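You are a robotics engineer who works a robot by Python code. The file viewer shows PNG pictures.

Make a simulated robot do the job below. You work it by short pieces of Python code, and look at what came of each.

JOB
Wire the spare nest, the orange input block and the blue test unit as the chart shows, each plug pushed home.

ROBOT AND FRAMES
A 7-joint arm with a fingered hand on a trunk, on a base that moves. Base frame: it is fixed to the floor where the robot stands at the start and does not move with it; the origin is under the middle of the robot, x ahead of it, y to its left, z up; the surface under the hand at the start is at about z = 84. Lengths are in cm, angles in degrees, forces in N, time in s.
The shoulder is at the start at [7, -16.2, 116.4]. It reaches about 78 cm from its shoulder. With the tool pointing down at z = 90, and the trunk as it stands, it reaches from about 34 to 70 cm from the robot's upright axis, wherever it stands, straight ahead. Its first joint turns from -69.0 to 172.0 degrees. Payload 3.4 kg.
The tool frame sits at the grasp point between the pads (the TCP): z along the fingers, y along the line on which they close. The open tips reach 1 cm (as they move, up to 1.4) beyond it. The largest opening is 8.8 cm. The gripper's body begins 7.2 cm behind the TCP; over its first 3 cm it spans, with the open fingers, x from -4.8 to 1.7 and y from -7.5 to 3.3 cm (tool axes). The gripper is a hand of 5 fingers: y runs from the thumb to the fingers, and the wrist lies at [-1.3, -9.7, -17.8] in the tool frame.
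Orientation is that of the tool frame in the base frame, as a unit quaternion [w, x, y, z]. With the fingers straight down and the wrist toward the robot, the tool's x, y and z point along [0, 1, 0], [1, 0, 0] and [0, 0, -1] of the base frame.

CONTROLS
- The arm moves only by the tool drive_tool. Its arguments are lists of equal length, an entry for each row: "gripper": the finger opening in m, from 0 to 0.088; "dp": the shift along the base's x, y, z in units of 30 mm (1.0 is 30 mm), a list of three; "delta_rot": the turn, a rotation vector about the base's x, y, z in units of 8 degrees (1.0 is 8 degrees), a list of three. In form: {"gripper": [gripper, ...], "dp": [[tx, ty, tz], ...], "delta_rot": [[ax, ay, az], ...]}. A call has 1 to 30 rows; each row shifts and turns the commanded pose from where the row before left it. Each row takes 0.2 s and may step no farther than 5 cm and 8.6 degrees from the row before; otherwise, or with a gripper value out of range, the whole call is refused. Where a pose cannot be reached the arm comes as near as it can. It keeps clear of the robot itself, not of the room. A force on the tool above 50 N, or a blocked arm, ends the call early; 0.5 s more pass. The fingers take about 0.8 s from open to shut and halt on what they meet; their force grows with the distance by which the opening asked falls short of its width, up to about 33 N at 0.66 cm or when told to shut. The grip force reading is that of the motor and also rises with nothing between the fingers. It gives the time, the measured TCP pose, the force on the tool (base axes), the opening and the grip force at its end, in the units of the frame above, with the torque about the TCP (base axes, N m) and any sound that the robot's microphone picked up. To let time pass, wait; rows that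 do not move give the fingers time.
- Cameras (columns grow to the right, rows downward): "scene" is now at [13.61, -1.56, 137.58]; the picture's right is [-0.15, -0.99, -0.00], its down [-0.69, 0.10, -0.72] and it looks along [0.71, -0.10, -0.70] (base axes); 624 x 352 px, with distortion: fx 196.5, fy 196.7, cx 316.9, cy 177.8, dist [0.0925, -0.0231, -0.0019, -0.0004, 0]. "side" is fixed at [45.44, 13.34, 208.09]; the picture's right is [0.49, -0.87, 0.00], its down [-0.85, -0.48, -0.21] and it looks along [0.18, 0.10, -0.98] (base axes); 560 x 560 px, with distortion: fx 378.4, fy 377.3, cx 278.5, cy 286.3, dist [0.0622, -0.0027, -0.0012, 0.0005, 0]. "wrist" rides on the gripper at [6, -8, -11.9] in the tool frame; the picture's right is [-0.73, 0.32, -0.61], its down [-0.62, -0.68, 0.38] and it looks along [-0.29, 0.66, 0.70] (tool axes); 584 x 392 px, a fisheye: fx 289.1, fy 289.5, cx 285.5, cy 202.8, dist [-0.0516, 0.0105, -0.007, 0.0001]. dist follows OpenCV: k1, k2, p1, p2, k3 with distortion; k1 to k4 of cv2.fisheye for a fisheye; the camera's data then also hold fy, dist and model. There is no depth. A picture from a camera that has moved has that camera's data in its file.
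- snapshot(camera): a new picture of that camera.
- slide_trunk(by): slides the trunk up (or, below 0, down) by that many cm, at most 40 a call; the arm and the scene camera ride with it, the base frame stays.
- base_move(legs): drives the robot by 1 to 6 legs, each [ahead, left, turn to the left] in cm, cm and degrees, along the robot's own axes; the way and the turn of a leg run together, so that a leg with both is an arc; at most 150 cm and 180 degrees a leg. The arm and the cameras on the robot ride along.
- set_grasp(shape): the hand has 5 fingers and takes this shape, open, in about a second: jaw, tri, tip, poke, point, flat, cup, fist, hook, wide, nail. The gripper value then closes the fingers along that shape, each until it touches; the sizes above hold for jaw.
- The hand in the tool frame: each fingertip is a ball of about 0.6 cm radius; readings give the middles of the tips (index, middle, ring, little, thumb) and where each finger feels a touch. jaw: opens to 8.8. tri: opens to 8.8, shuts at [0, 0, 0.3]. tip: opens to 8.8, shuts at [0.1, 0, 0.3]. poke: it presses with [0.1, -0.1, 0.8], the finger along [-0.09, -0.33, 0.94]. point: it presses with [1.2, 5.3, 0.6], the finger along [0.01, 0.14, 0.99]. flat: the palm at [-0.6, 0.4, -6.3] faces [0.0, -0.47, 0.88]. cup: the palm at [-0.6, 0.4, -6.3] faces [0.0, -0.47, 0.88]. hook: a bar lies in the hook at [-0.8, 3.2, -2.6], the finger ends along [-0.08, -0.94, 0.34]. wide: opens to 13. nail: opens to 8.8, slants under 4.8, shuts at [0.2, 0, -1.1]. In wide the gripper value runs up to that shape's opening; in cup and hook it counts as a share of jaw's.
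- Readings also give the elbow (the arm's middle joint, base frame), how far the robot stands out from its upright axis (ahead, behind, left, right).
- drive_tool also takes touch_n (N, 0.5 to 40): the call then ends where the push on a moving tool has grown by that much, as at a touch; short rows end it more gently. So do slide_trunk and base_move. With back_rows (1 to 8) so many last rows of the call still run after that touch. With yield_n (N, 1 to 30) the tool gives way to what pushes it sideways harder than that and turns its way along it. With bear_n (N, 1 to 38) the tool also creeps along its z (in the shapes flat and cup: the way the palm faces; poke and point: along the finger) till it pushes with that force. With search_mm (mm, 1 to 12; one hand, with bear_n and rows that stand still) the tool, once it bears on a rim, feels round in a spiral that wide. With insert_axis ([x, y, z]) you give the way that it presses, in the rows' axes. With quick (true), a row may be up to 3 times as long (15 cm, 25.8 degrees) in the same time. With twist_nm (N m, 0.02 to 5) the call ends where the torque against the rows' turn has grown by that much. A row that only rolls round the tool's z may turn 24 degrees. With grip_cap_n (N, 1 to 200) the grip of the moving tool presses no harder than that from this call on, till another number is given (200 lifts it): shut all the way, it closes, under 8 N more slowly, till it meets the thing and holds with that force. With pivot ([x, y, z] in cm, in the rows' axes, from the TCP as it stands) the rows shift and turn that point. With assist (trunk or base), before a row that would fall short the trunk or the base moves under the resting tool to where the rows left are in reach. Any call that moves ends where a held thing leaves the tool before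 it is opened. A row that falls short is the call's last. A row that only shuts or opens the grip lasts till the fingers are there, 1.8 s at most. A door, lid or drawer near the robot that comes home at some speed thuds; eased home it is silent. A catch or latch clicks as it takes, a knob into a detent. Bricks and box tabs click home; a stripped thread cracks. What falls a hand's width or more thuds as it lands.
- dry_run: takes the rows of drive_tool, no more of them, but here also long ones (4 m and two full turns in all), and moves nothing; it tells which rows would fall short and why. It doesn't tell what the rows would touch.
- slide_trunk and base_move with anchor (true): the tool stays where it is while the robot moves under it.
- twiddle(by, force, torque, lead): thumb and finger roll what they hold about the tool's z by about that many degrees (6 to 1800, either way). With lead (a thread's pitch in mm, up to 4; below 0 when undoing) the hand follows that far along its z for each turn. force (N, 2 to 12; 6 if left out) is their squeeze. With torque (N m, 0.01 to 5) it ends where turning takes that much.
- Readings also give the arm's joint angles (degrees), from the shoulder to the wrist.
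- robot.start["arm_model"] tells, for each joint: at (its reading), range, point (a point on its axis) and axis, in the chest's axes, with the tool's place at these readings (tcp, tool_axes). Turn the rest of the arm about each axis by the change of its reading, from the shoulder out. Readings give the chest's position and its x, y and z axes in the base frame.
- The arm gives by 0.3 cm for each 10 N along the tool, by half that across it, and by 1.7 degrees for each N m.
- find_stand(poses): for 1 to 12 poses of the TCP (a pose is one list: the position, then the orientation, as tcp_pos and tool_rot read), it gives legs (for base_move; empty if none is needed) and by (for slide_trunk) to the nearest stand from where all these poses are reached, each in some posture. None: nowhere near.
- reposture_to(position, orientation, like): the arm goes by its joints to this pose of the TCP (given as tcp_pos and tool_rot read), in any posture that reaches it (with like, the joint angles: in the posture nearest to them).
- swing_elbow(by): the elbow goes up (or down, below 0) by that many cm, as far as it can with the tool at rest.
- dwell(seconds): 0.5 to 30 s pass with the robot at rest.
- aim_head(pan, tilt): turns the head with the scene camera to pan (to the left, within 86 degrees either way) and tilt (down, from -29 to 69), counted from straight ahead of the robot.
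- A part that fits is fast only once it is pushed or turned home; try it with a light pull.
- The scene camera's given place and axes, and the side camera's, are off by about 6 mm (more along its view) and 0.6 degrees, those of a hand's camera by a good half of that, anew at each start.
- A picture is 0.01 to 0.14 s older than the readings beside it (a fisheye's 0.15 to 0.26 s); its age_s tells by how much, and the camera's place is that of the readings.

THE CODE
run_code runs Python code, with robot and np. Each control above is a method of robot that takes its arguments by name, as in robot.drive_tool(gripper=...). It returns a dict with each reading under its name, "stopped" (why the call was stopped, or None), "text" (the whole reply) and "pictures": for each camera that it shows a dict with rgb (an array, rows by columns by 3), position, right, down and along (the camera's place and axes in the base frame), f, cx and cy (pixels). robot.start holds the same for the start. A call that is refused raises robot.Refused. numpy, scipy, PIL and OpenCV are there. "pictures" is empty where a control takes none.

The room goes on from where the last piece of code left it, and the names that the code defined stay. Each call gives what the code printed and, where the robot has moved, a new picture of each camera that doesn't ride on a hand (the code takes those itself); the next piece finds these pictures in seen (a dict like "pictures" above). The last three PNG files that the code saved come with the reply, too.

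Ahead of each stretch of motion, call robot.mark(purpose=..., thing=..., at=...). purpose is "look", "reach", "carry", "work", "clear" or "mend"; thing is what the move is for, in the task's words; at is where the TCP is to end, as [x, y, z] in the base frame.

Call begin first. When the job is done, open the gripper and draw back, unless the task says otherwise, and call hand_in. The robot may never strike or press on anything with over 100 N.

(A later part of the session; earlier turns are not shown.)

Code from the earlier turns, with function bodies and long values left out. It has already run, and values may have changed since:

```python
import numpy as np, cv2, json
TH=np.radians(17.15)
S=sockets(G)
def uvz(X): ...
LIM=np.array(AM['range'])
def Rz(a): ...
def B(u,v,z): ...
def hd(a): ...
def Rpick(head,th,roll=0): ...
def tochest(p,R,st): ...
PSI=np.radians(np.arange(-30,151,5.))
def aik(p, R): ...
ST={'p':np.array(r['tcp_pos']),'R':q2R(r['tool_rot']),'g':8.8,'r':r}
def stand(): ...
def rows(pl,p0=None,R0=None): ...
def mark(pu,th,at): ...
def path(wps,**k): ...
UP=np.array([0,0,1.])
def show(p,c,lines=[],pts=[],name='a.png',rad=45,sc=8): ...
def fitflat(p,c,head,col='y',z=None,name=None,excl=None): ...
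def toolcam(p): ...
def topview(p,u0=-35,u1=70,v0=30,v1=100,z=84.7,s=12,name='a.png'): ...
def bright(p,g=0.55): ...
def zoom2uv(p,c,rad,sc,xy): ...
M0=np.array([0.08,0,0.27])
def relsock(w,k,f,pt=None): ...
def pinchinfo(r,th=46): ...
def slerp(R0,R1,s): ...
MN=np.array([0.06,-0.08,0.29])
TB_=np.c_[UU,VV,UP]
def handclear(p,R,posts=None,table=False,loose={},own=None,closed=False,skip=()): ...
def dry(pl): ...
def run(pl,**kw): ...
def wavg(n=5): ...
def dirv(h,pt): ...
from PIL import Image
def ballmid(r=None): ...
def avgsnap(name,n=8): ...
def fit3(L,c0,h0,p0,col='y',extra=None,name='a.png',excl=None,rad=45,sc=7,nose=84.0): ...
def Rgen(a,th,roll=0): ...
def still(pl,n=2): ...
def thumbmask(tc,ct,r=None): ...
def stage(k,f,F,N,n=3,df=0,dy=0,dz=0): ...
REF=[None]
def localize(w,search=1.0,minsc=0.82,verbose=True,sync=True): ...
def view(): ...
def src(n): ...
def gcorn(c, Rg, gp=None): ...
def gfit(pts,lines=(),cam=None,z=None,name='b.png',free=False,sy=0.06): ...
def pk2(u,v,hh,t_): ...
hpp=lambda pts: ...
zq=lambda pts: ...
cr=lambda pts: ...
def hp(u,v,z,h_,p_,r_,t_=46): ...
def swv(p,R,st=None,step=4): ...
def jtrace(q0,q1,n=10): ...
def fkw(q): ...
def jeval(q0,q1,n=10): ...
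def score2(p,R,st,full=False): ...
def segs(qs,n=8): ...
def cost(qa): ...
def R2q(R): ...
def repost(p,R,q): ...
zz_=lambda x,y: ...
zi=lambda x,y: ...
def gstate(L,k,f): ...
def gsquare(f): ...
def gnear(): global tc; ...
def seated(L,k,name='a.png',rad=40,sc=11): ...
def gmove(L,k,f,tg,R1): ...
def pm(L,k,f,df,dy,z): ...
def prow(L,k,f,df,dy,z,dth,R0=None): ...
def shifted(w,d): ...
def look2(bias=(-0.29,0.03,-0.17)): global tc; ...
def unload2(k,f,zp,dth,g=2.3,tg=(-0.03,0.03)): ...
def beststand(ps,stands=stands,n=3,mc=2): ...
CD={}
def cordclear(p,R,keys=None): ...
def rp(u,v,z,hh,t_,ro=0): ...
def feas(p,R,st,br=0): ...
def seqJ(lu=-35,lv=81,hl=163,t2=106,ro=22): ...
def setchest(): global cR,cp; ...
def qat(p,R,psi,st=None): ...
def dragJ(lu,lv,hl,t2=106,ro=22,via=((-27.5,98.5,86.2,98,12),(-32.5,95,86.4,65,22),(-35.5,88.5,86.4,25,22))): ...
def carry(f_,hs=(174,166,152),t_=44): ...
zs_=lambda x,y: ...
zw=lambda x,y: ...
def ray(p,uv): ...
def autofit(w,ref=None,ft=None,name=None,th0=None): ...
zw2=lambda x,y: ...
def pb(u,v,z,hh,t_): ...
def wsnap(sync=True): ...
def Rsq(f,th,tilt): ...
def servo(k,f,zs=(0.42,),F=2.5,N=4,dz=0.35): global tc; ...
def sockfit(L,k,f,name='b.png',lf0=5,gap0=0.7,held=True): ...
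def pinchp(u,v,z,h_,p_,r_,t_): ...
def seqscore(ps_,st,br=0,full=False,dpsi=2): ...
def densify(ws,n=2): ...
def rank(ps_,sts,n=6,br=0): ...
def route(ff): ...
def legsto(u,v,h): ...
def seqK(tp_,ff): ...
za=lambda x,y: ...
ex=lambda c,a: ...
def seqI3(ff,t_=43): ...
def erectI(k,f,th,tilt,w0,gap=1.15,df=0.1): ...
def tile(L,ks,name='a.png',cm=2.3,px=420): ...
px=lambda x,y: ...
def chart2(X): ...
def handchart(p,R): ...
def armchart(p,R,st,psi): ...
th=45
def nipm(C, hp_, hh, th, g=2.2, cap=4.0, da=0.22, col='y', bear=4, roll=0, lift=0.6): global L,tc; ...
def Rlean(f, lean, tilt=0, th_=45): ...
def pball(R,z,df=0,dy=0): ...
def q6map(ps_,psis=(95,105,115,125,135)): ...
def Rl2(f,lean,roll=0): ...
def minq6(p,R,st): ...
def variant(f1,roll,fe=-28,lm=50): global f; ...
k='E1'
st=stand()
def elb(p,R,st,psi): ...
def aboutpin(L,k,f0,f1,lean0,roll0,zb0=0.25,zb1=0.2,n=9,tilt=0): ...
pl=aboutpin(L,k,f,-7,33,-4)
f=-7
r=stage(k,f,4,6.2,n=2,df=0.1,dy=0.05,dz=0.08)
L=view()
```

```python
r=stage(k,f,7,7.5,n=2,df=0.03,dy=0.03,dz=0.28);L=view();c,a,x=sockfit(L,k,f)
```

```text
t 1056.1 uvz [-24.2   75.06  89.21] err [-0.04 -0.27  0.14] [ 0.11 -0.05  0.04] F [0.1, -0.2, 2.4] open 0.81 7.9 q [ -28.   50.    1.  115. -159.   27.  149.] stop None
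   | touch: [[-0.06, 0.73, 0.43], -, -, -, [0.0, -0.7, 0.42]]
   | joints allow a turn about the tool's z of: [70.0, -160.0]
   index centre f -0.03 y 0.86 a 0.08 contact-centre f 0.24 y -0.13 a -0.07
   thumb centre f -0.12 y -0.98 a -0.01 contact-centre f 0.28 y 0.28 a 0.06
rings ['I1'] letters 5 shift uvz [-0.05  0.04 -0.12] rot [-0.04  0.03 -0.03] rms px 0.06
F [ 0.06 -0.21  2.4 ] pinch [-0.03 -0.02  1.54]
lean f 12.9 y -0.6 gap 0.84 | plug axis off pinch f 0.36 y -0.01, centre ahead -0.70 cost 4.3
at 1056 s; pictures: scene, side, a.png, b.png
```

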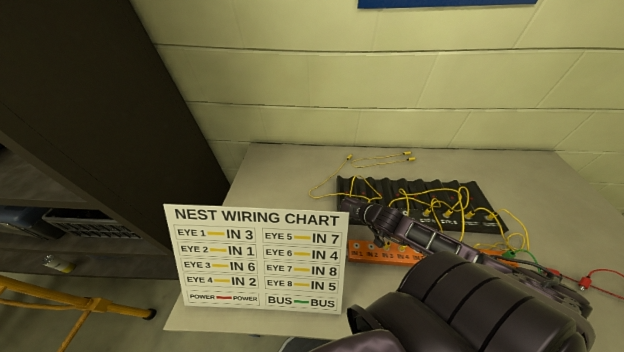

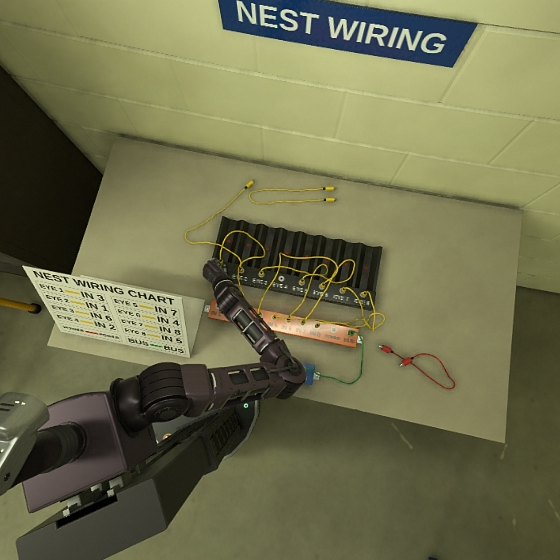

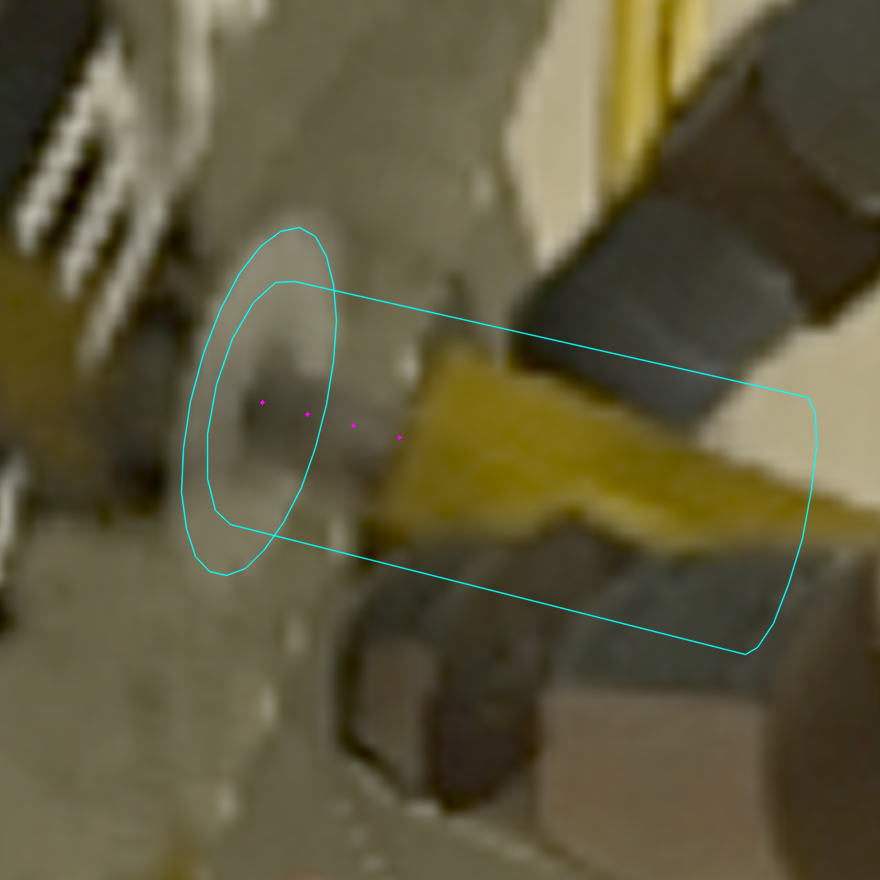

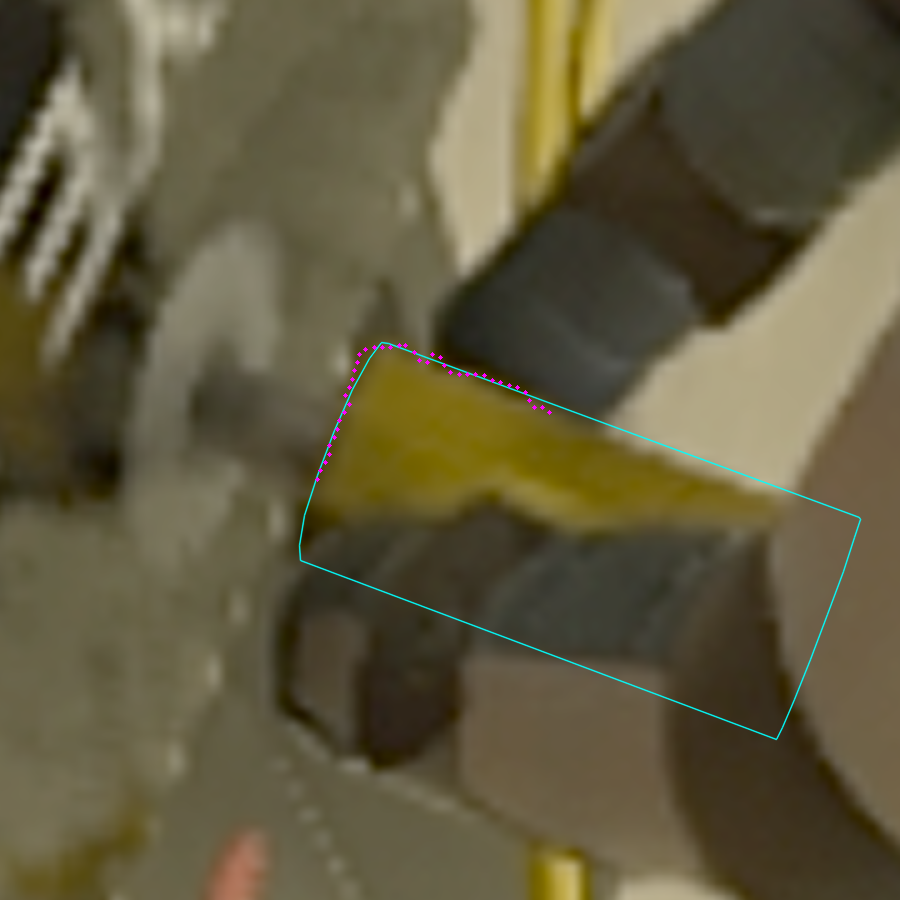

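```python
mark('mend','yellow plug at EYE1',ST['p']+hd(f)*0.55+[0,0,0.6])
R=ST['R'];p0=ST['p'].copy();p1=p0+[0,0,0.08];p2=p0+hd(f)*0.55+[0,0,0.65]
r=run([(p1,R,2.1),(p1+hd(f)*0.15,R,2.1),(p2,R,2.1),(p2,R,2.1)],grip_cap_n=4)
L=view();c,a,x=sockfit(L,k,f,lf0=18,gap0=0.85,held=False)
```

```text
t 1057.8 uvz [-24.07  75.63  89.96] err [ 0.06 -0.38  0.32] [ 0.07 -0.03  0.05] F [0.7, -0.6, 0.0] open 2.04 0.2 q [ -28.   49.    4.  116. -155.   29.  144.] stop None
   | joints allow a turn about the tool's z of: [70.0, -160.0]
rings ['E1'] letters 5 shift uvz [-0.06 -0.01 -0.15] rot [-0.06 -0.01 -0.01] rms px 0.07
F [ 0.58 -0.71  0.  ] pinch [ 0.66 -0.04  2.33]
lean f -28.2 y 50.7 gap 0.63 | plug axis off pinch f -1.03 y 0.89, centre ahead -0.83 cost 77.4
at 1058 s; pictures: scene, side, a.png, b.png
```

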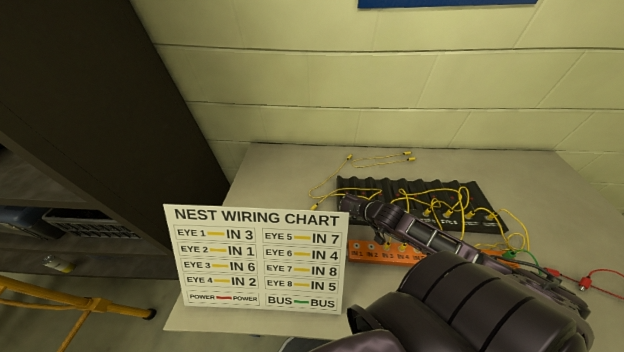

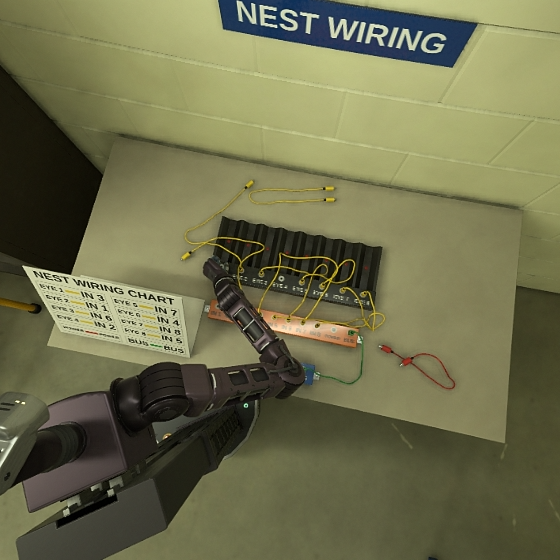

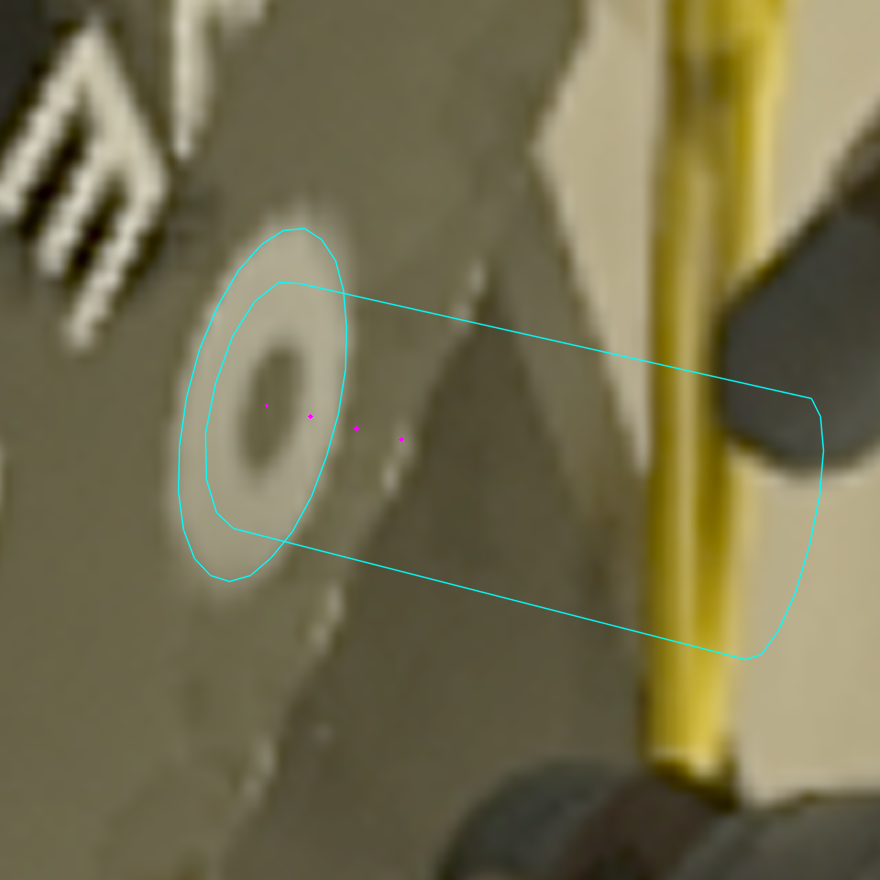

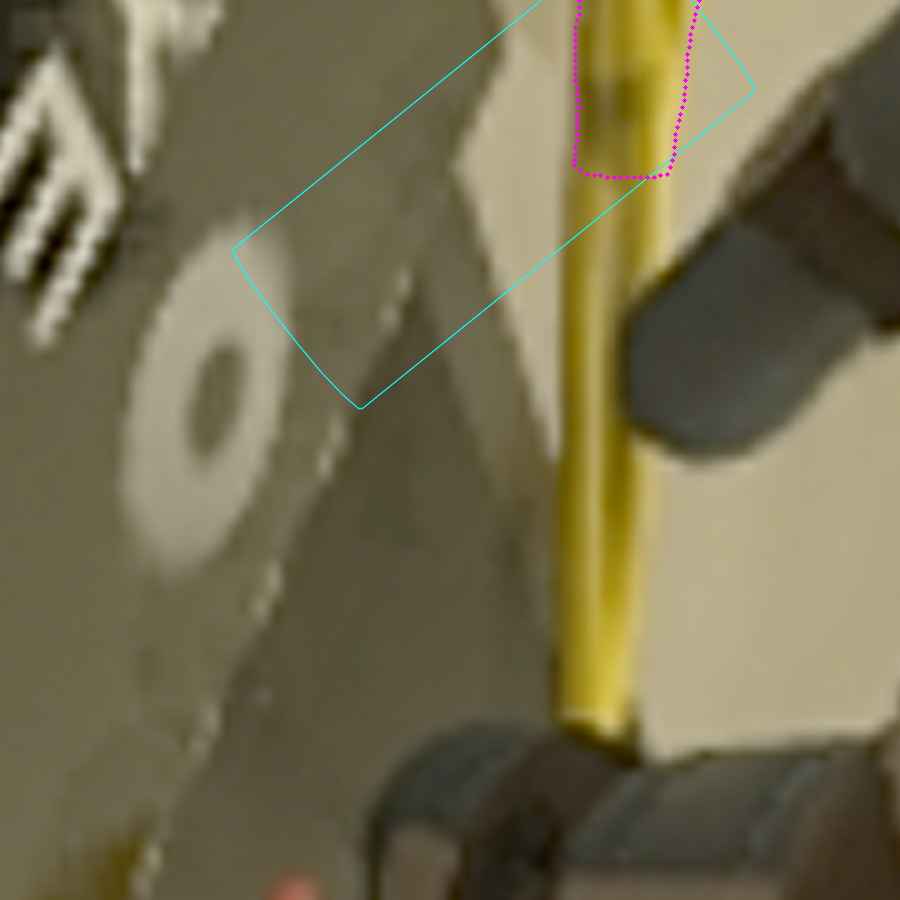

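```python
sd=avgsnap('side',6);topview(sd,-52,3,55,112,z=85.5,s=17,name='a.png')
sc_=avgsnap('scene',6);show(sc_,B(-25,80,88),name='b.png',rad=60,sc=8)
w_=wavg(4);Image.fromarray(cv2.resize(bright(w_,0.7)['rgb'],None,fx=2,fy=2,interpolation=cv2.INTER_CUBIC)).save('c.png')
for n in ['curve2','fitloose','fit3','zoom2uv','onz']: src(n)
```

```text
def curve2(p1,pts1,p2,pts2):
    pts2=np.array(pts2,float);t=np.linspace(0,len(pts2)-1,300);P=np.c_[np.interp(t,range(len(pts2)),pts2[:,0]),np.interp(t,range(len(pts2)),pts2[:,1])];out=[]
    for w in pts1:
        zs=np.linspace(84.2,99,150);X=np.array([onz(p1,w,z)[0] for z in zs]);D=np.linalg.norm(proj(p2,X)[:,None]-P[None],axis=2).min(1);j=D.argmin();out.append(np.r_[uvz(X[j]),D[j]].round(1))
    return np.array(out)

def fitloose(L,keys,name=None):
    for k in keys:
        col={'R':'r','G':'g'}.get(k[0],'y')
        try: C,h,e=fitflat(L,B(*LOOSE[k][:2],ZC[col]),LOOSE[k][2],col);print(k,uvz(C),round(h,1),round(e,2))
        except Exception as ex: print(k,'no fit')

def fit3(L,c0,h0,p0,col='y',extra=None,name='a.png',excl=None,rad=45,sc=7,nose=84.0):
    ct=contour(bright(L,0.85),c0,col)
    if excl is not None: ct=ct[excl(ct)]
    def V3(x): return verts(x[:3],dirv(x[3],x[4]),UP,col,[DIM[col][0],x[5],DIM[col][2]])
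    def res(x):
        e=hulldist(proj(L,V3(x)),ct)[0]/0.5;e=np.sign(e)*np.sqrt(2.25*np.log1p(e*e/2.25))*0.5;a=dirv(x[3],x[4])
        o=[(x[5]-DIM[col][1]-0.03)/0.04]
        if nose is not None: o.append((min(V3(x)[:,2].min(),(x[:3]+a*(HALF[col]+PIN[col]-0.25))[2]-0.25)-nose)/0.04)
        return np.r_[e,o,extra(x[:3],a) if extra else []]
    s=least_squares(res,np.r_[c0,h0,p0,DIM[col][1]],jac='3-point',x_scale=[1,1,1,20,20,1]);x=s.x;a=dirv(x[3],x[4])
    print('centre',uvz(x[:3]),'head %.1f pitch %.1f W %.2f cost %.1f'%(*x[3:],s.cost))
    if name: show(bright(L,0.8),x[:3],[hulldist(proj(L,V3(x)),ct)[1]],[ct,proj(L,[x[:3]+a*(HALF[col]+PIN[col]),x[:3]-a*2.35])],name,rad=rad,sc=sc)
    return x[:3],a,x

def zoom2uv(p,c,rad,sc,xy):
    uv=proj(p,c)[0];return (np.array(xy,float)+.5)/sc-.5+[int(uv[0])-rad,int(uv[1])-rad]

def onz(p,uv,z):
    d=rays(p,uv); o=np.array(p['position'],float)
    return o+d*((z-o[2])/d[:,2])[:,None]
at 1058 s; pictures: a.png, b.png, c.png
```

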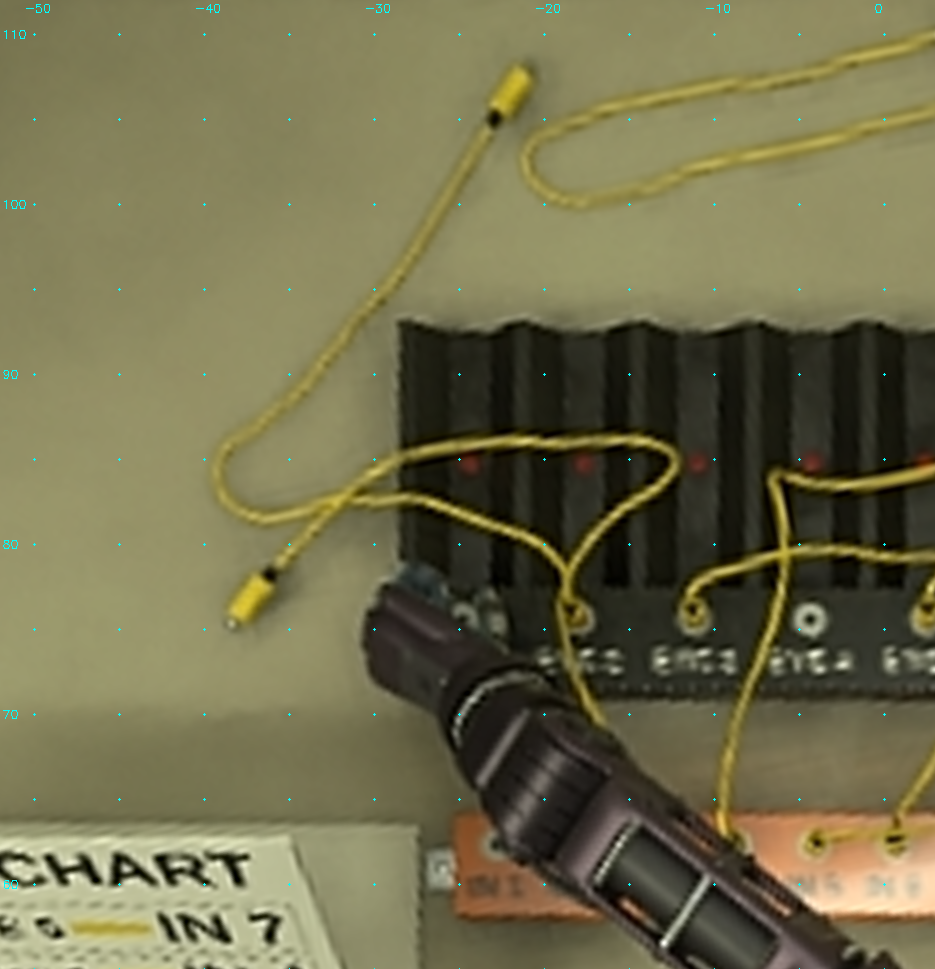

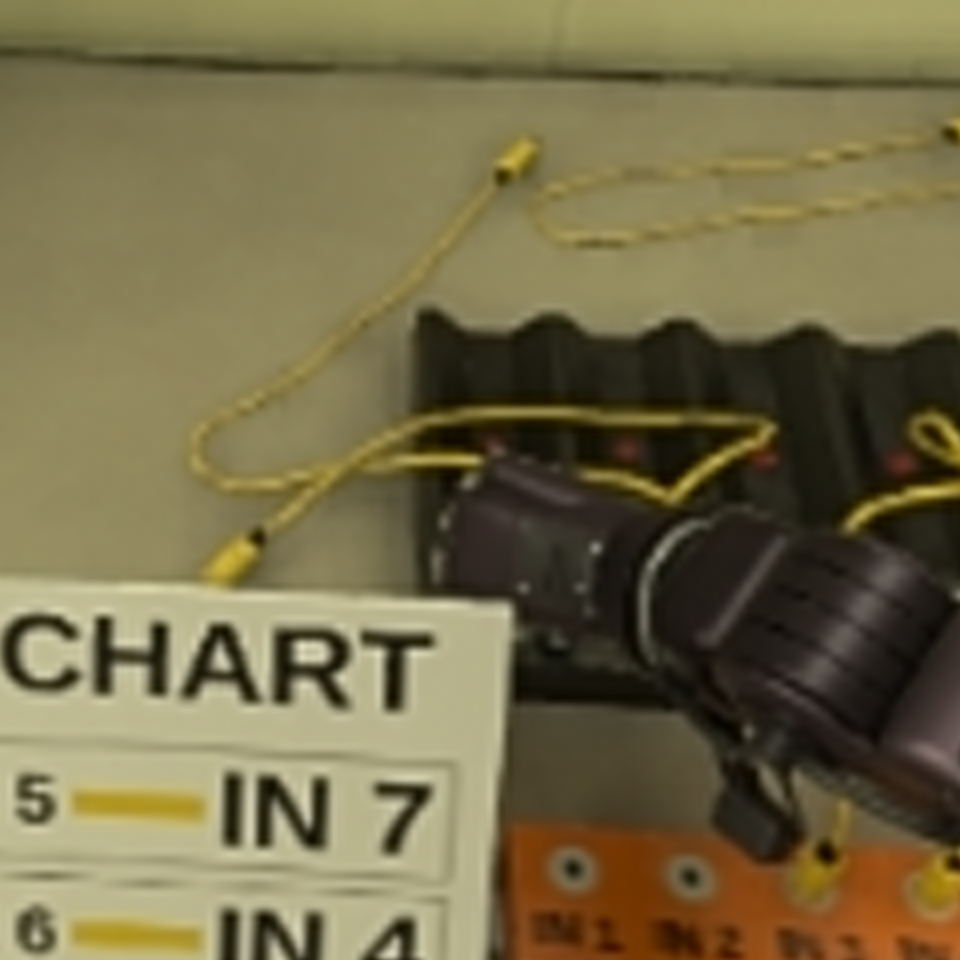

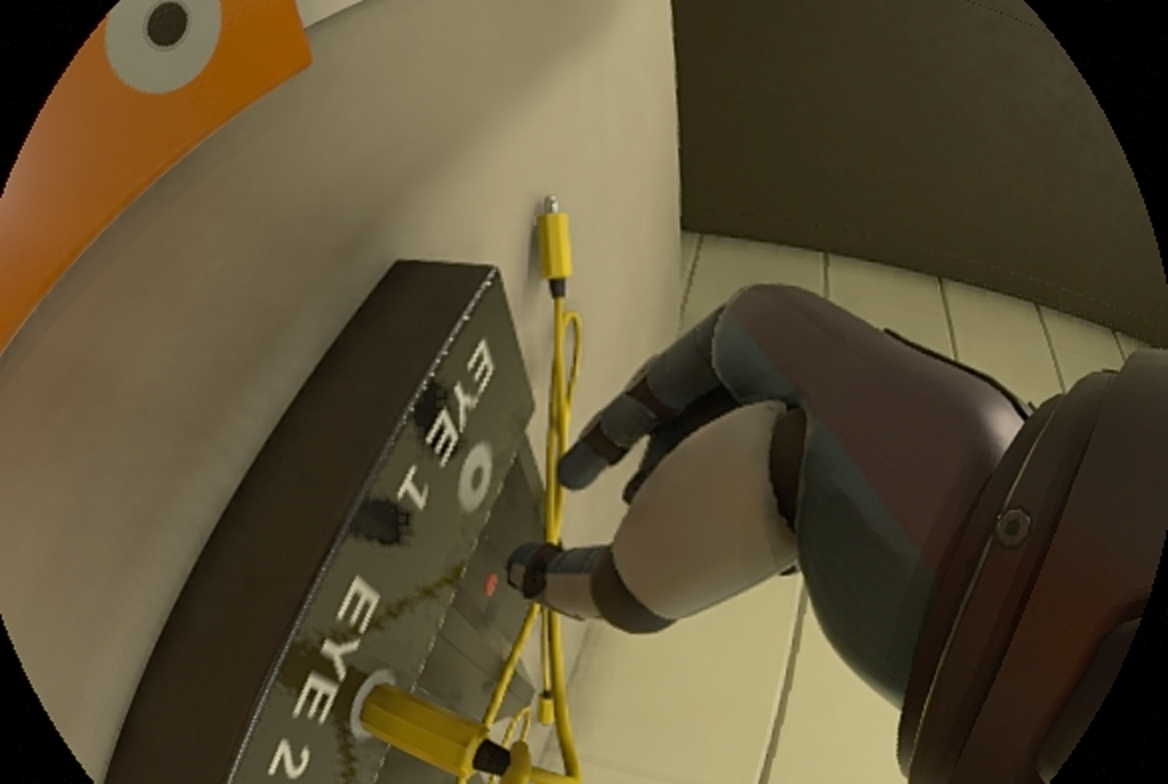

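```python
import inspect, linecache
import re
out=[]
for n in range(590):
    e=linecache.cache.get('code%d'%n)
    if not e: continue
    t=''.join(e[2]);mk=re.findall(r"mark\('(\w+)','([^']*)'",t);kf=re.findall(r"k='(\w+)';f=(-?\d+)",t)
    tag=[]
    if re.search(r'(?<!def )pullcheck\(',t): tag.append('PULL')
    if re.search(r'(?<!def )nipm?\(',t): tag.append('nip')
    if kf: tag.append(str(kf[-1]))
    if any(m[0]=='carry' for m in mk): tag.append('carry')
    if any(m[0]=='mend' for m in mk): tag.append('mend')
    if tag: out.append('%d:%s'%(n,','.join(tag).replace("'","").replace(' ','')))
print(' '.join(out))
```

```text
25:carry 27:mend 29:carry 31:carry 36:carry 43:mend 45:mend 50:mend 60:carry 62:carry 69:mend 74:PULL 85:carry 91:mend 95:mend 99:mend 102:carry 113:PULL 119:carry 120:(I5,8) 121:carry 126:mend 129:mend 138:mend 140:mend 146:mend 149:(I5,8),carry 158:PULL 166:nip 167:(E7,-10),carry 168:mend 169:nip 170:(E7,-10),carry 175:mend 177:mend 181:PULL 182:PULL 184:nip,(I8,22) 185:carry 186:mend 187:nip,mend 188:carry 191:mend 193:(I8,26),carry 198:carry 204:mend 206:nip,mend 208:carry 214:PULL 216:mend 218:mend 219:mend 220:mend 221:mend 222:mend 223:mend 225:mend 226:mend 227:mend 229:mend 230:carry 242:nip 243:(E5,25),carry 251:mend 254:mend 257:PULL 261:nip 262:(E6,20),carry 269:mend 271:mend 275:(E6,20),carry 281:PULL 286:nip 290:(I7,8) 291:carry 298:PULL 308:nip 309:(I4,8) 310:carry 315:mend 318:mend 319:mend 321:mend 323:mend 325:mend 327:mend 328:mend 329:mend 331:mend 332:mend 335:mend 336:nip,mend 337:(I4,16),carry 344:mend 346:mend 349:carry 354:mend 356:mend 360:PULL 369:nip 371:carry 374:mend 376:nip 377:carry 380:carry 409:mend 411:(TB,-90) 412:nip 414:(TB,-90),carry 420:PULL 423:nip,(IB,-90) 424:carry 431:mend 443:mend 457:PULL 477:nip 478:carry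 487:nip 489:carry 491:carry 494:carry 503:mend 508:mend 510:mend 512:carry 514:carry 517:PULL 523:nip 525:carry 526:carry 536:mend 541:carry 549:mend 553:carry 557:carry 559:PULL 568:nip 569:carry 579:(E1,-33),carry 580:carry 587:mend
at 1058 s; pictures: none, as the robot has not moved
```

```python
L=localize(wavg(5),minsc=0.7)
C,a_,x=fit3(L,B(-37.4,77,84.7),140,3,name='a.png',rad=30,sc=12)
print(uvz(fitflat(sd,B(-37.4,77,84.65),140)[0]),fitflat(sd,B(-37.4,77,84.65),140)[1:])
st=stand()
def rollroute(c0,h0,k,f,th_,hh,gap=1.1,z=(88.5,91.3,92.3),prs=((3,8),(22,38),(48,68))):
    ro=(f-hh-180+180)%360-180;ws=[];c0=uvz(c0);c1=uvz(S[k])
    for s,zz,(pt,rl),hs in zip((0.2,0.6,0.88),z,prs,(h0+(hh-h0)*0.5,hh,hh)):
        c=c0+(c1-c0)*s;ws.append(hp(c[0],c[1],zz,hs,pt,rl*ro/88,th_))
    ws.append(hp(c1[0]+0.3,c1[1]+0.2,91.3,hh,74,ro*0.98,th_))
    Rh=Rsq(f,th_,0);ws.append((S[k]+[0,0,gap+1.35]-Rh@M0,Rh));return ws
for f_,hh in ((28,125),(28,135),(35,130),(20,120)):
    ws=[(C-Rpick(140,46)@M0,Rpick(140,46))]+rollroute(C,140,'E1',f_,46,hh)
    for br in (0,1):
        m,o=seqscore(densify(ws,3),st,br,True);print(f_,hh,br,round(m,1),o[::3] if o else None)
    print([cordclear(p,R) for p,R in ws],[handclear(p,R,closed=True) for p,R in ws])
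```

```text
rings ['E1'] letters 5 shift uvz [-0.06 -0.01 -0.15] rot [-0.06 -0.01 -0.  ] rms px 0.07
centre [-36.89  76.83  84.87] head 135.9 pitch -11.8 W 1.23 cost 3.6
[-37.49  77.01  84.65] (138.68316660359235, 0.46465984299984453)
28 125 0 18.6 [(80, [35, 50, -61, 55, 140, -48, -45]), (70, [13, 56, -33, 76, 127, -38, -36]), (65, [-17, 54, -3, 93, 139, -26, -80]), (60, [-23, 50, 8, 90, 142, -43, -121]), (60, [-23, 52, 10, 91, 126, -50, -135]), (60, [-25, 52, 10, 99, 104, -42, -128])]
28 125 1 26.7 [(85, [38, 51, -68, 55, -33, 46, 133]), (85, [25, 62, -56, 76, -31, 31, 131]), (85, [-11, 67, -24, 93, 7, 21, 62]), (85, [-22, 67, -12, 90, 0, 37, 31]), (85, [-24, 69, -8, 91, -22, 38, 23]), (85, [-25, 69, -8, 99, -46, 24, 34])]
[[('J', 'flange', -1.0)], [], [], [('D', 'wrist', 0.1), ('K', 'cam', -1.3)], [('D', 'cam', -0.3)], [('D', 'cam', 0.1)]] [(2.0, 'palm/3'), (3.5, 'ldip/3'), (2.9, 'ttip/2'), (2.3, 'cam/11'), (1.8, 'tmcp/8'), (1.8, 'itip/2')]
28 135 0 22.7 [(80, [35, 50, -61, 55, 140, -48, -45]), (70, [18, 56, -37, 71, 128, -44, -39]), (70, [-10, 59, -11, 87, 141, -34, -78]), (65, [-20, 56, 3, 88, 141, -45, -116]), (65, [-23, 57, 7, 91, 128, -48, -134]), (65, [-26, 55, 7, 99, 109, -38, -130])]
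28 135 1 26.7 [(85, [38, 51, -68, 55, -33, 46, 133]), (85, [30, 61, -59, 71, -32, 38, 130]), (85, [-2, 68, -30, 87, -13, 29, 83]), (85, [-17, 68, -14, 88, -10, 39, 43]), (85, [-22, 70, -9, 91, -26, 38, 28]), (85, [-25, 69, -8, 99, -46, 24, 34])]
[[('J', 'flange', -1.0)], [], [], [('K', 'cam', 0.5)], [('D', 'cam', -0.6)], [('D', 'cam', 0.1)]] [(2.0, 'palm/3'), (3.7, 'ldip/3'), (3.0, 'ttip/2'), (3.3, 'tmcp/8'), (2.0, 'tmcp/8'), (1.8, 'itip/2')]
35 130 0 18.3 [(80, [35, 50, -61, 55, 140, -48, -45]), (70, [16, 56, -35, 74, 128, -41, -39]), (65, [-14, 55, -5, 88, 142, -33, -84]), (60, [-19, 52, 5, 84, 143, -51, -124]), (60, [-18, 54, 7, 85, 128, -58, -141]), (60, [-21, 53, 8, 94, 110, -49, -136])]
35 130 1 26.7 [(85, [38, 51, -68, 55, -33, 46, 133]), (85, [27, 62, -57, 74, -31, 34, 129]), (85, [-7, 67, -27, 88, -1, 28, 69]), (85, [-16, 67, -17, 84, -4, 45, 33]), (85, [-16, 69, -14, 85, -23, 47, 21]), (85, [-20, 70, -12, 94, -42, 33, 27])]
[[('J', 'flange', -1.0)], [], [], [('D', 'wrist', 0.2), ('K', 'cam', -0.3)], [('D', 'cam', -0.3)], [('D', 'cam', -0.1)]] [(2.0, 'palm/3'), (3.6, 'ldip/3'), (2.9, 'ttip/2'), (2.8, 'tmcp/8'), (1.7, 'tmcp/8'), (1.5, 'tmcp/8')]
20 120 0 18.7 [(80, [35, 50, -61, 55, 140, -48, -45]), (70, [11, 57, -32, 78, 125, -35, -33]), (65, [-20, 54, -2, 97, 133, -18, -72]), (60, [-27, 49, 10, 95, 139, -33, -117]), (60, [-27, 51, 13, 97, 121, -40, -128]), (60, [-28, 51, 10, 104, 95, -34, -115])]
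20 120 1 26.7 [(85, [38, 51, -68, 55, -33, 46, 133]), (85, [23, 63, -54, 78, -32, 28, 133]), (85, [-15, 67, -22, 97, 22, 14, 49]), (85, [-27, 66, -8, 95, 8, 27, 25]), (85, [-30, 68, -3, 97, -20, 27, 24]), (85, [-29, 69, -6, 104, -56, 14, 48])]
[[('J', 'flange', -1.0)], [], [], [('K', 'cam', -0.3)], [('D', 'cam', 0.0)], [('K', 'cam', -0.2)]] [(2.0, 'palm/3'), (3.4, 'ldip/3'), (2.9, 'ttip/2'), (2.3, 'cam/11'), (2.2, 'tmcp/8'), (1.8, 'itip/2')]
at 1058 s; pictures: a.png
```

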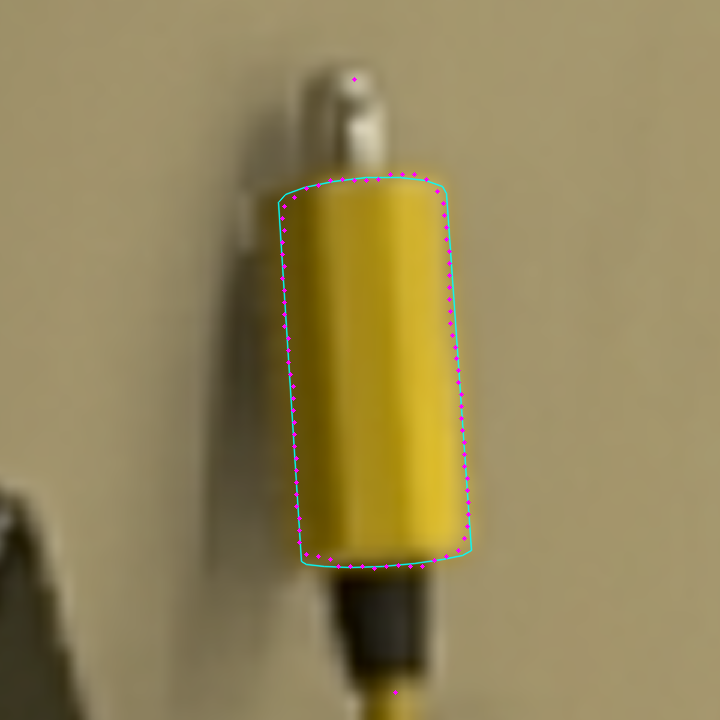

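```python
C=(C+B(-37.49,77.01,84.87))/2;h=137.5;th=48;aK=dirv(h,-11)
R=Rgen(aK,th);ph=C-R@M0-R@np.array([0,0.4,3.3])
ws=[(B(-24.5,76.5,93.5)-Rlean(-8,14)@M0,Rlean(-8,14),2.6),(B(-28,78,94)-Rlean(-22,48)@M0,Rlean(-22,48),2.6),(B(-33.5,79,91.5)-Rlean(-38,74)@M0,Rlean(-38,74),2.6),(ph,R,2.6)]
pl=still(path(ws,blend=2.5,v=4,w=8),1)
print(len(pl),min(handchart(p,R_) for p,R_,_ in pl),min(handclear(p,R_) for p,R_,_ in pl),[(i,cordclear(p,R_)) for i,(p,R_,_) in enumerate(pl) if cordclear(p,R_)])
assert dry(pl)
mark('mend','yellow plug that sprang out of EYE1',ph)
r=run(pl,grip_cap_n=4);REF[0]=None
L=localize(wavg(4),minsc=0.7);tc=toolcam(L)
C,aK,x=fit3(L,C,h,-11,name='a.png',rad=40,sc=10,excl=lambda ct:thumbmask(tc,ct))
sd=avgsnap('side',4);topview(sd,-52,3,55,112,z=85.5,s=17,name='b.png')
sc_=avgsnap('scene',4);show(sc_,B(-20,76,88),name='c.png',rad=60,sc=8)
```

```text
15 (8.9, 'wrist') (2.2, 'itip/2') []
t 1061.9 uvz [-35.33  77.87  88.14] err [-0.1  -0.32  0.25] [ 0.13  0.12 -0.2 ] F [0.1, -0.1, 0.0] open 2.54 0.0 q [ 14.  42. -12.  77. -97.  58. 164.] stop None
   | joints allow a turn about the tool's z of: [0.0, -40.0]
no rings
centre [-37.15  76.53  85.21] head 128.1 pitch -28.2 W 1.30 cost 6.7
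at 1062 s; pictures: scene, side, a.png, b.png, c.png
```

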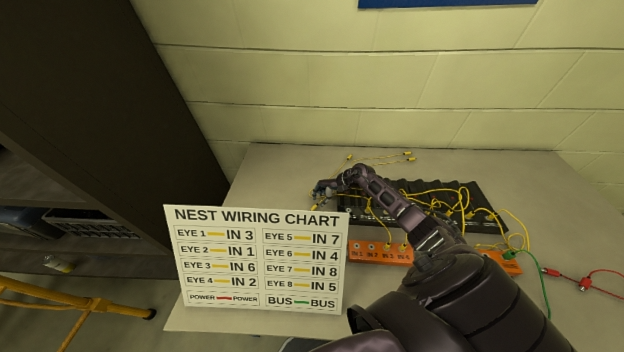

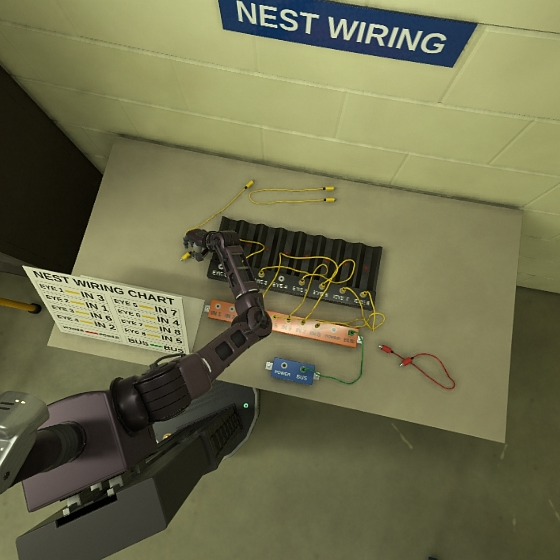

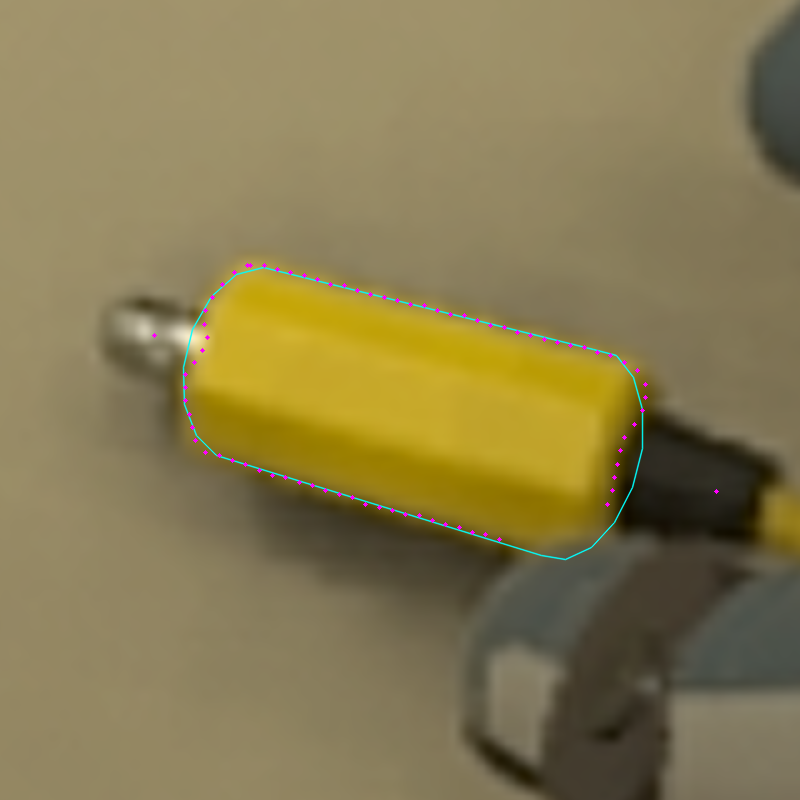

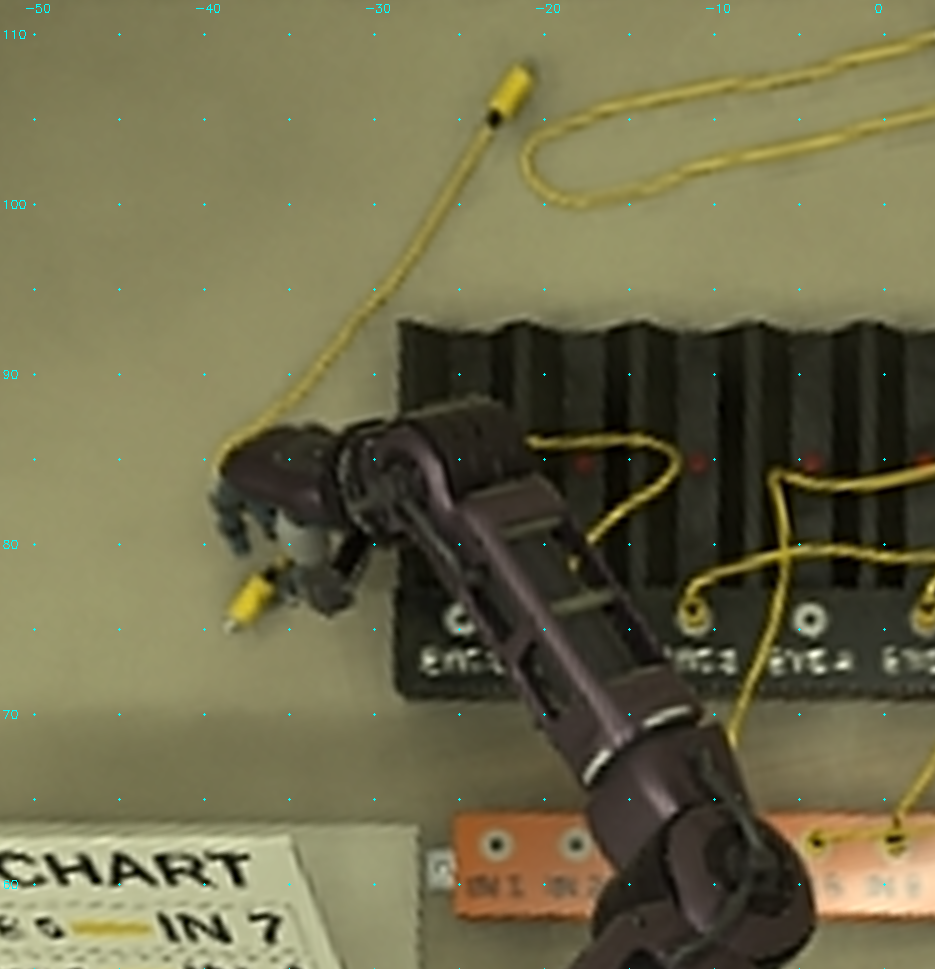

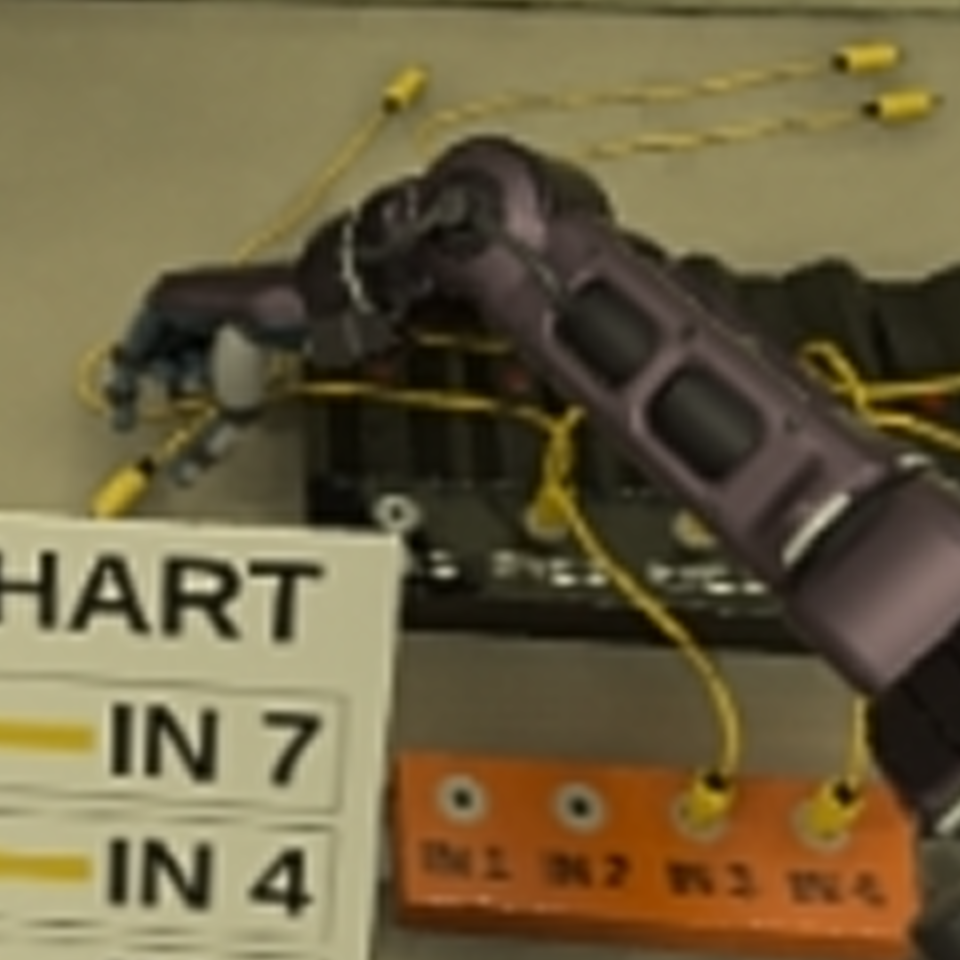

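```python
C,aK,x=fit3(L,B(-37.2,76.9,84.87),137,-12,extra=lambda c,a:[(a[2]+0.21)/0.015],name='a.png',rad=40,sc=10,excl=lambda ct:thumbmask(tc,ct))
R=Rgen(aK,th);pp=C-aK*0.2-R@MN
ws=[(pp,R)]+rollroute(C,x[3],'E1',28,th,128)
pl=path([q+(0,) for q in ws],blend=2,v=3.5,w=8.4);print(len(pl),robot.dry_run(**rows(pl))['text'][:300])
print(uvz(ST['r']['elbow']),[ (s,elb(pp,R,st,s)[0]) for s in (45,60,75,90)],feas(pp,R,st,1)[::3])
# K's IN3 leg in 3-D
pts=[zoom2uv(sc_,B(-20,76,88),60,8,q) for q in ((722,770),(733,740),(715,680),(670,620),(620,570),(580,520),(560,470),(570,420))]
print(pts[0]);show(sd,B(-16,70,90),name='b.png',rad=40,sc=10)
```

```text
centre [-37.26  76.65  84.91] head 138.3 pitch -12.0 W 1.30 cost 7.3
19 every row is in reach
fingertips at the last pose, as now bent (base frame): [[63.5, 46.7, 89.7], [63.1, 43.2, 93.2], [63.6, 43.3, 94.7], [63.9, 43.4, 95.7], [66.2, 43.9, 89.8]]
[ -8.49  56.06 106.44] [(45, [-10.0, 56.0, 106.0]), (60, [-8.0, 58.0, 109.0]), (75, [-8.0, 60.0, 112.0]), (90, [-8.0, 62.0, 115.0])] [(5, [15, 18, 17, 73, -124, 78, 151]), (20, [14, 27, 5, 73, -114, 69, 156]), (35, [14, 35, -7, 73, -104, 60, 159]), (50, [16, 43, -22, 73, -93, 51, 161]), (65, [22, 50, -39, 73, -81, 41, 160]), (80, [33, 55, -59, 73, -66, 32, 156]), (95, [47, 58, -84, 73, -44, 24, 144]), (110, [62, 57, -109, 73, -11, 20, 121]), (125, [74, 53, -132, 73, 27, 21, 93])]
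[388.81 241.81]
at 1062 s; pictures: scene, side, a.png, b.png
```

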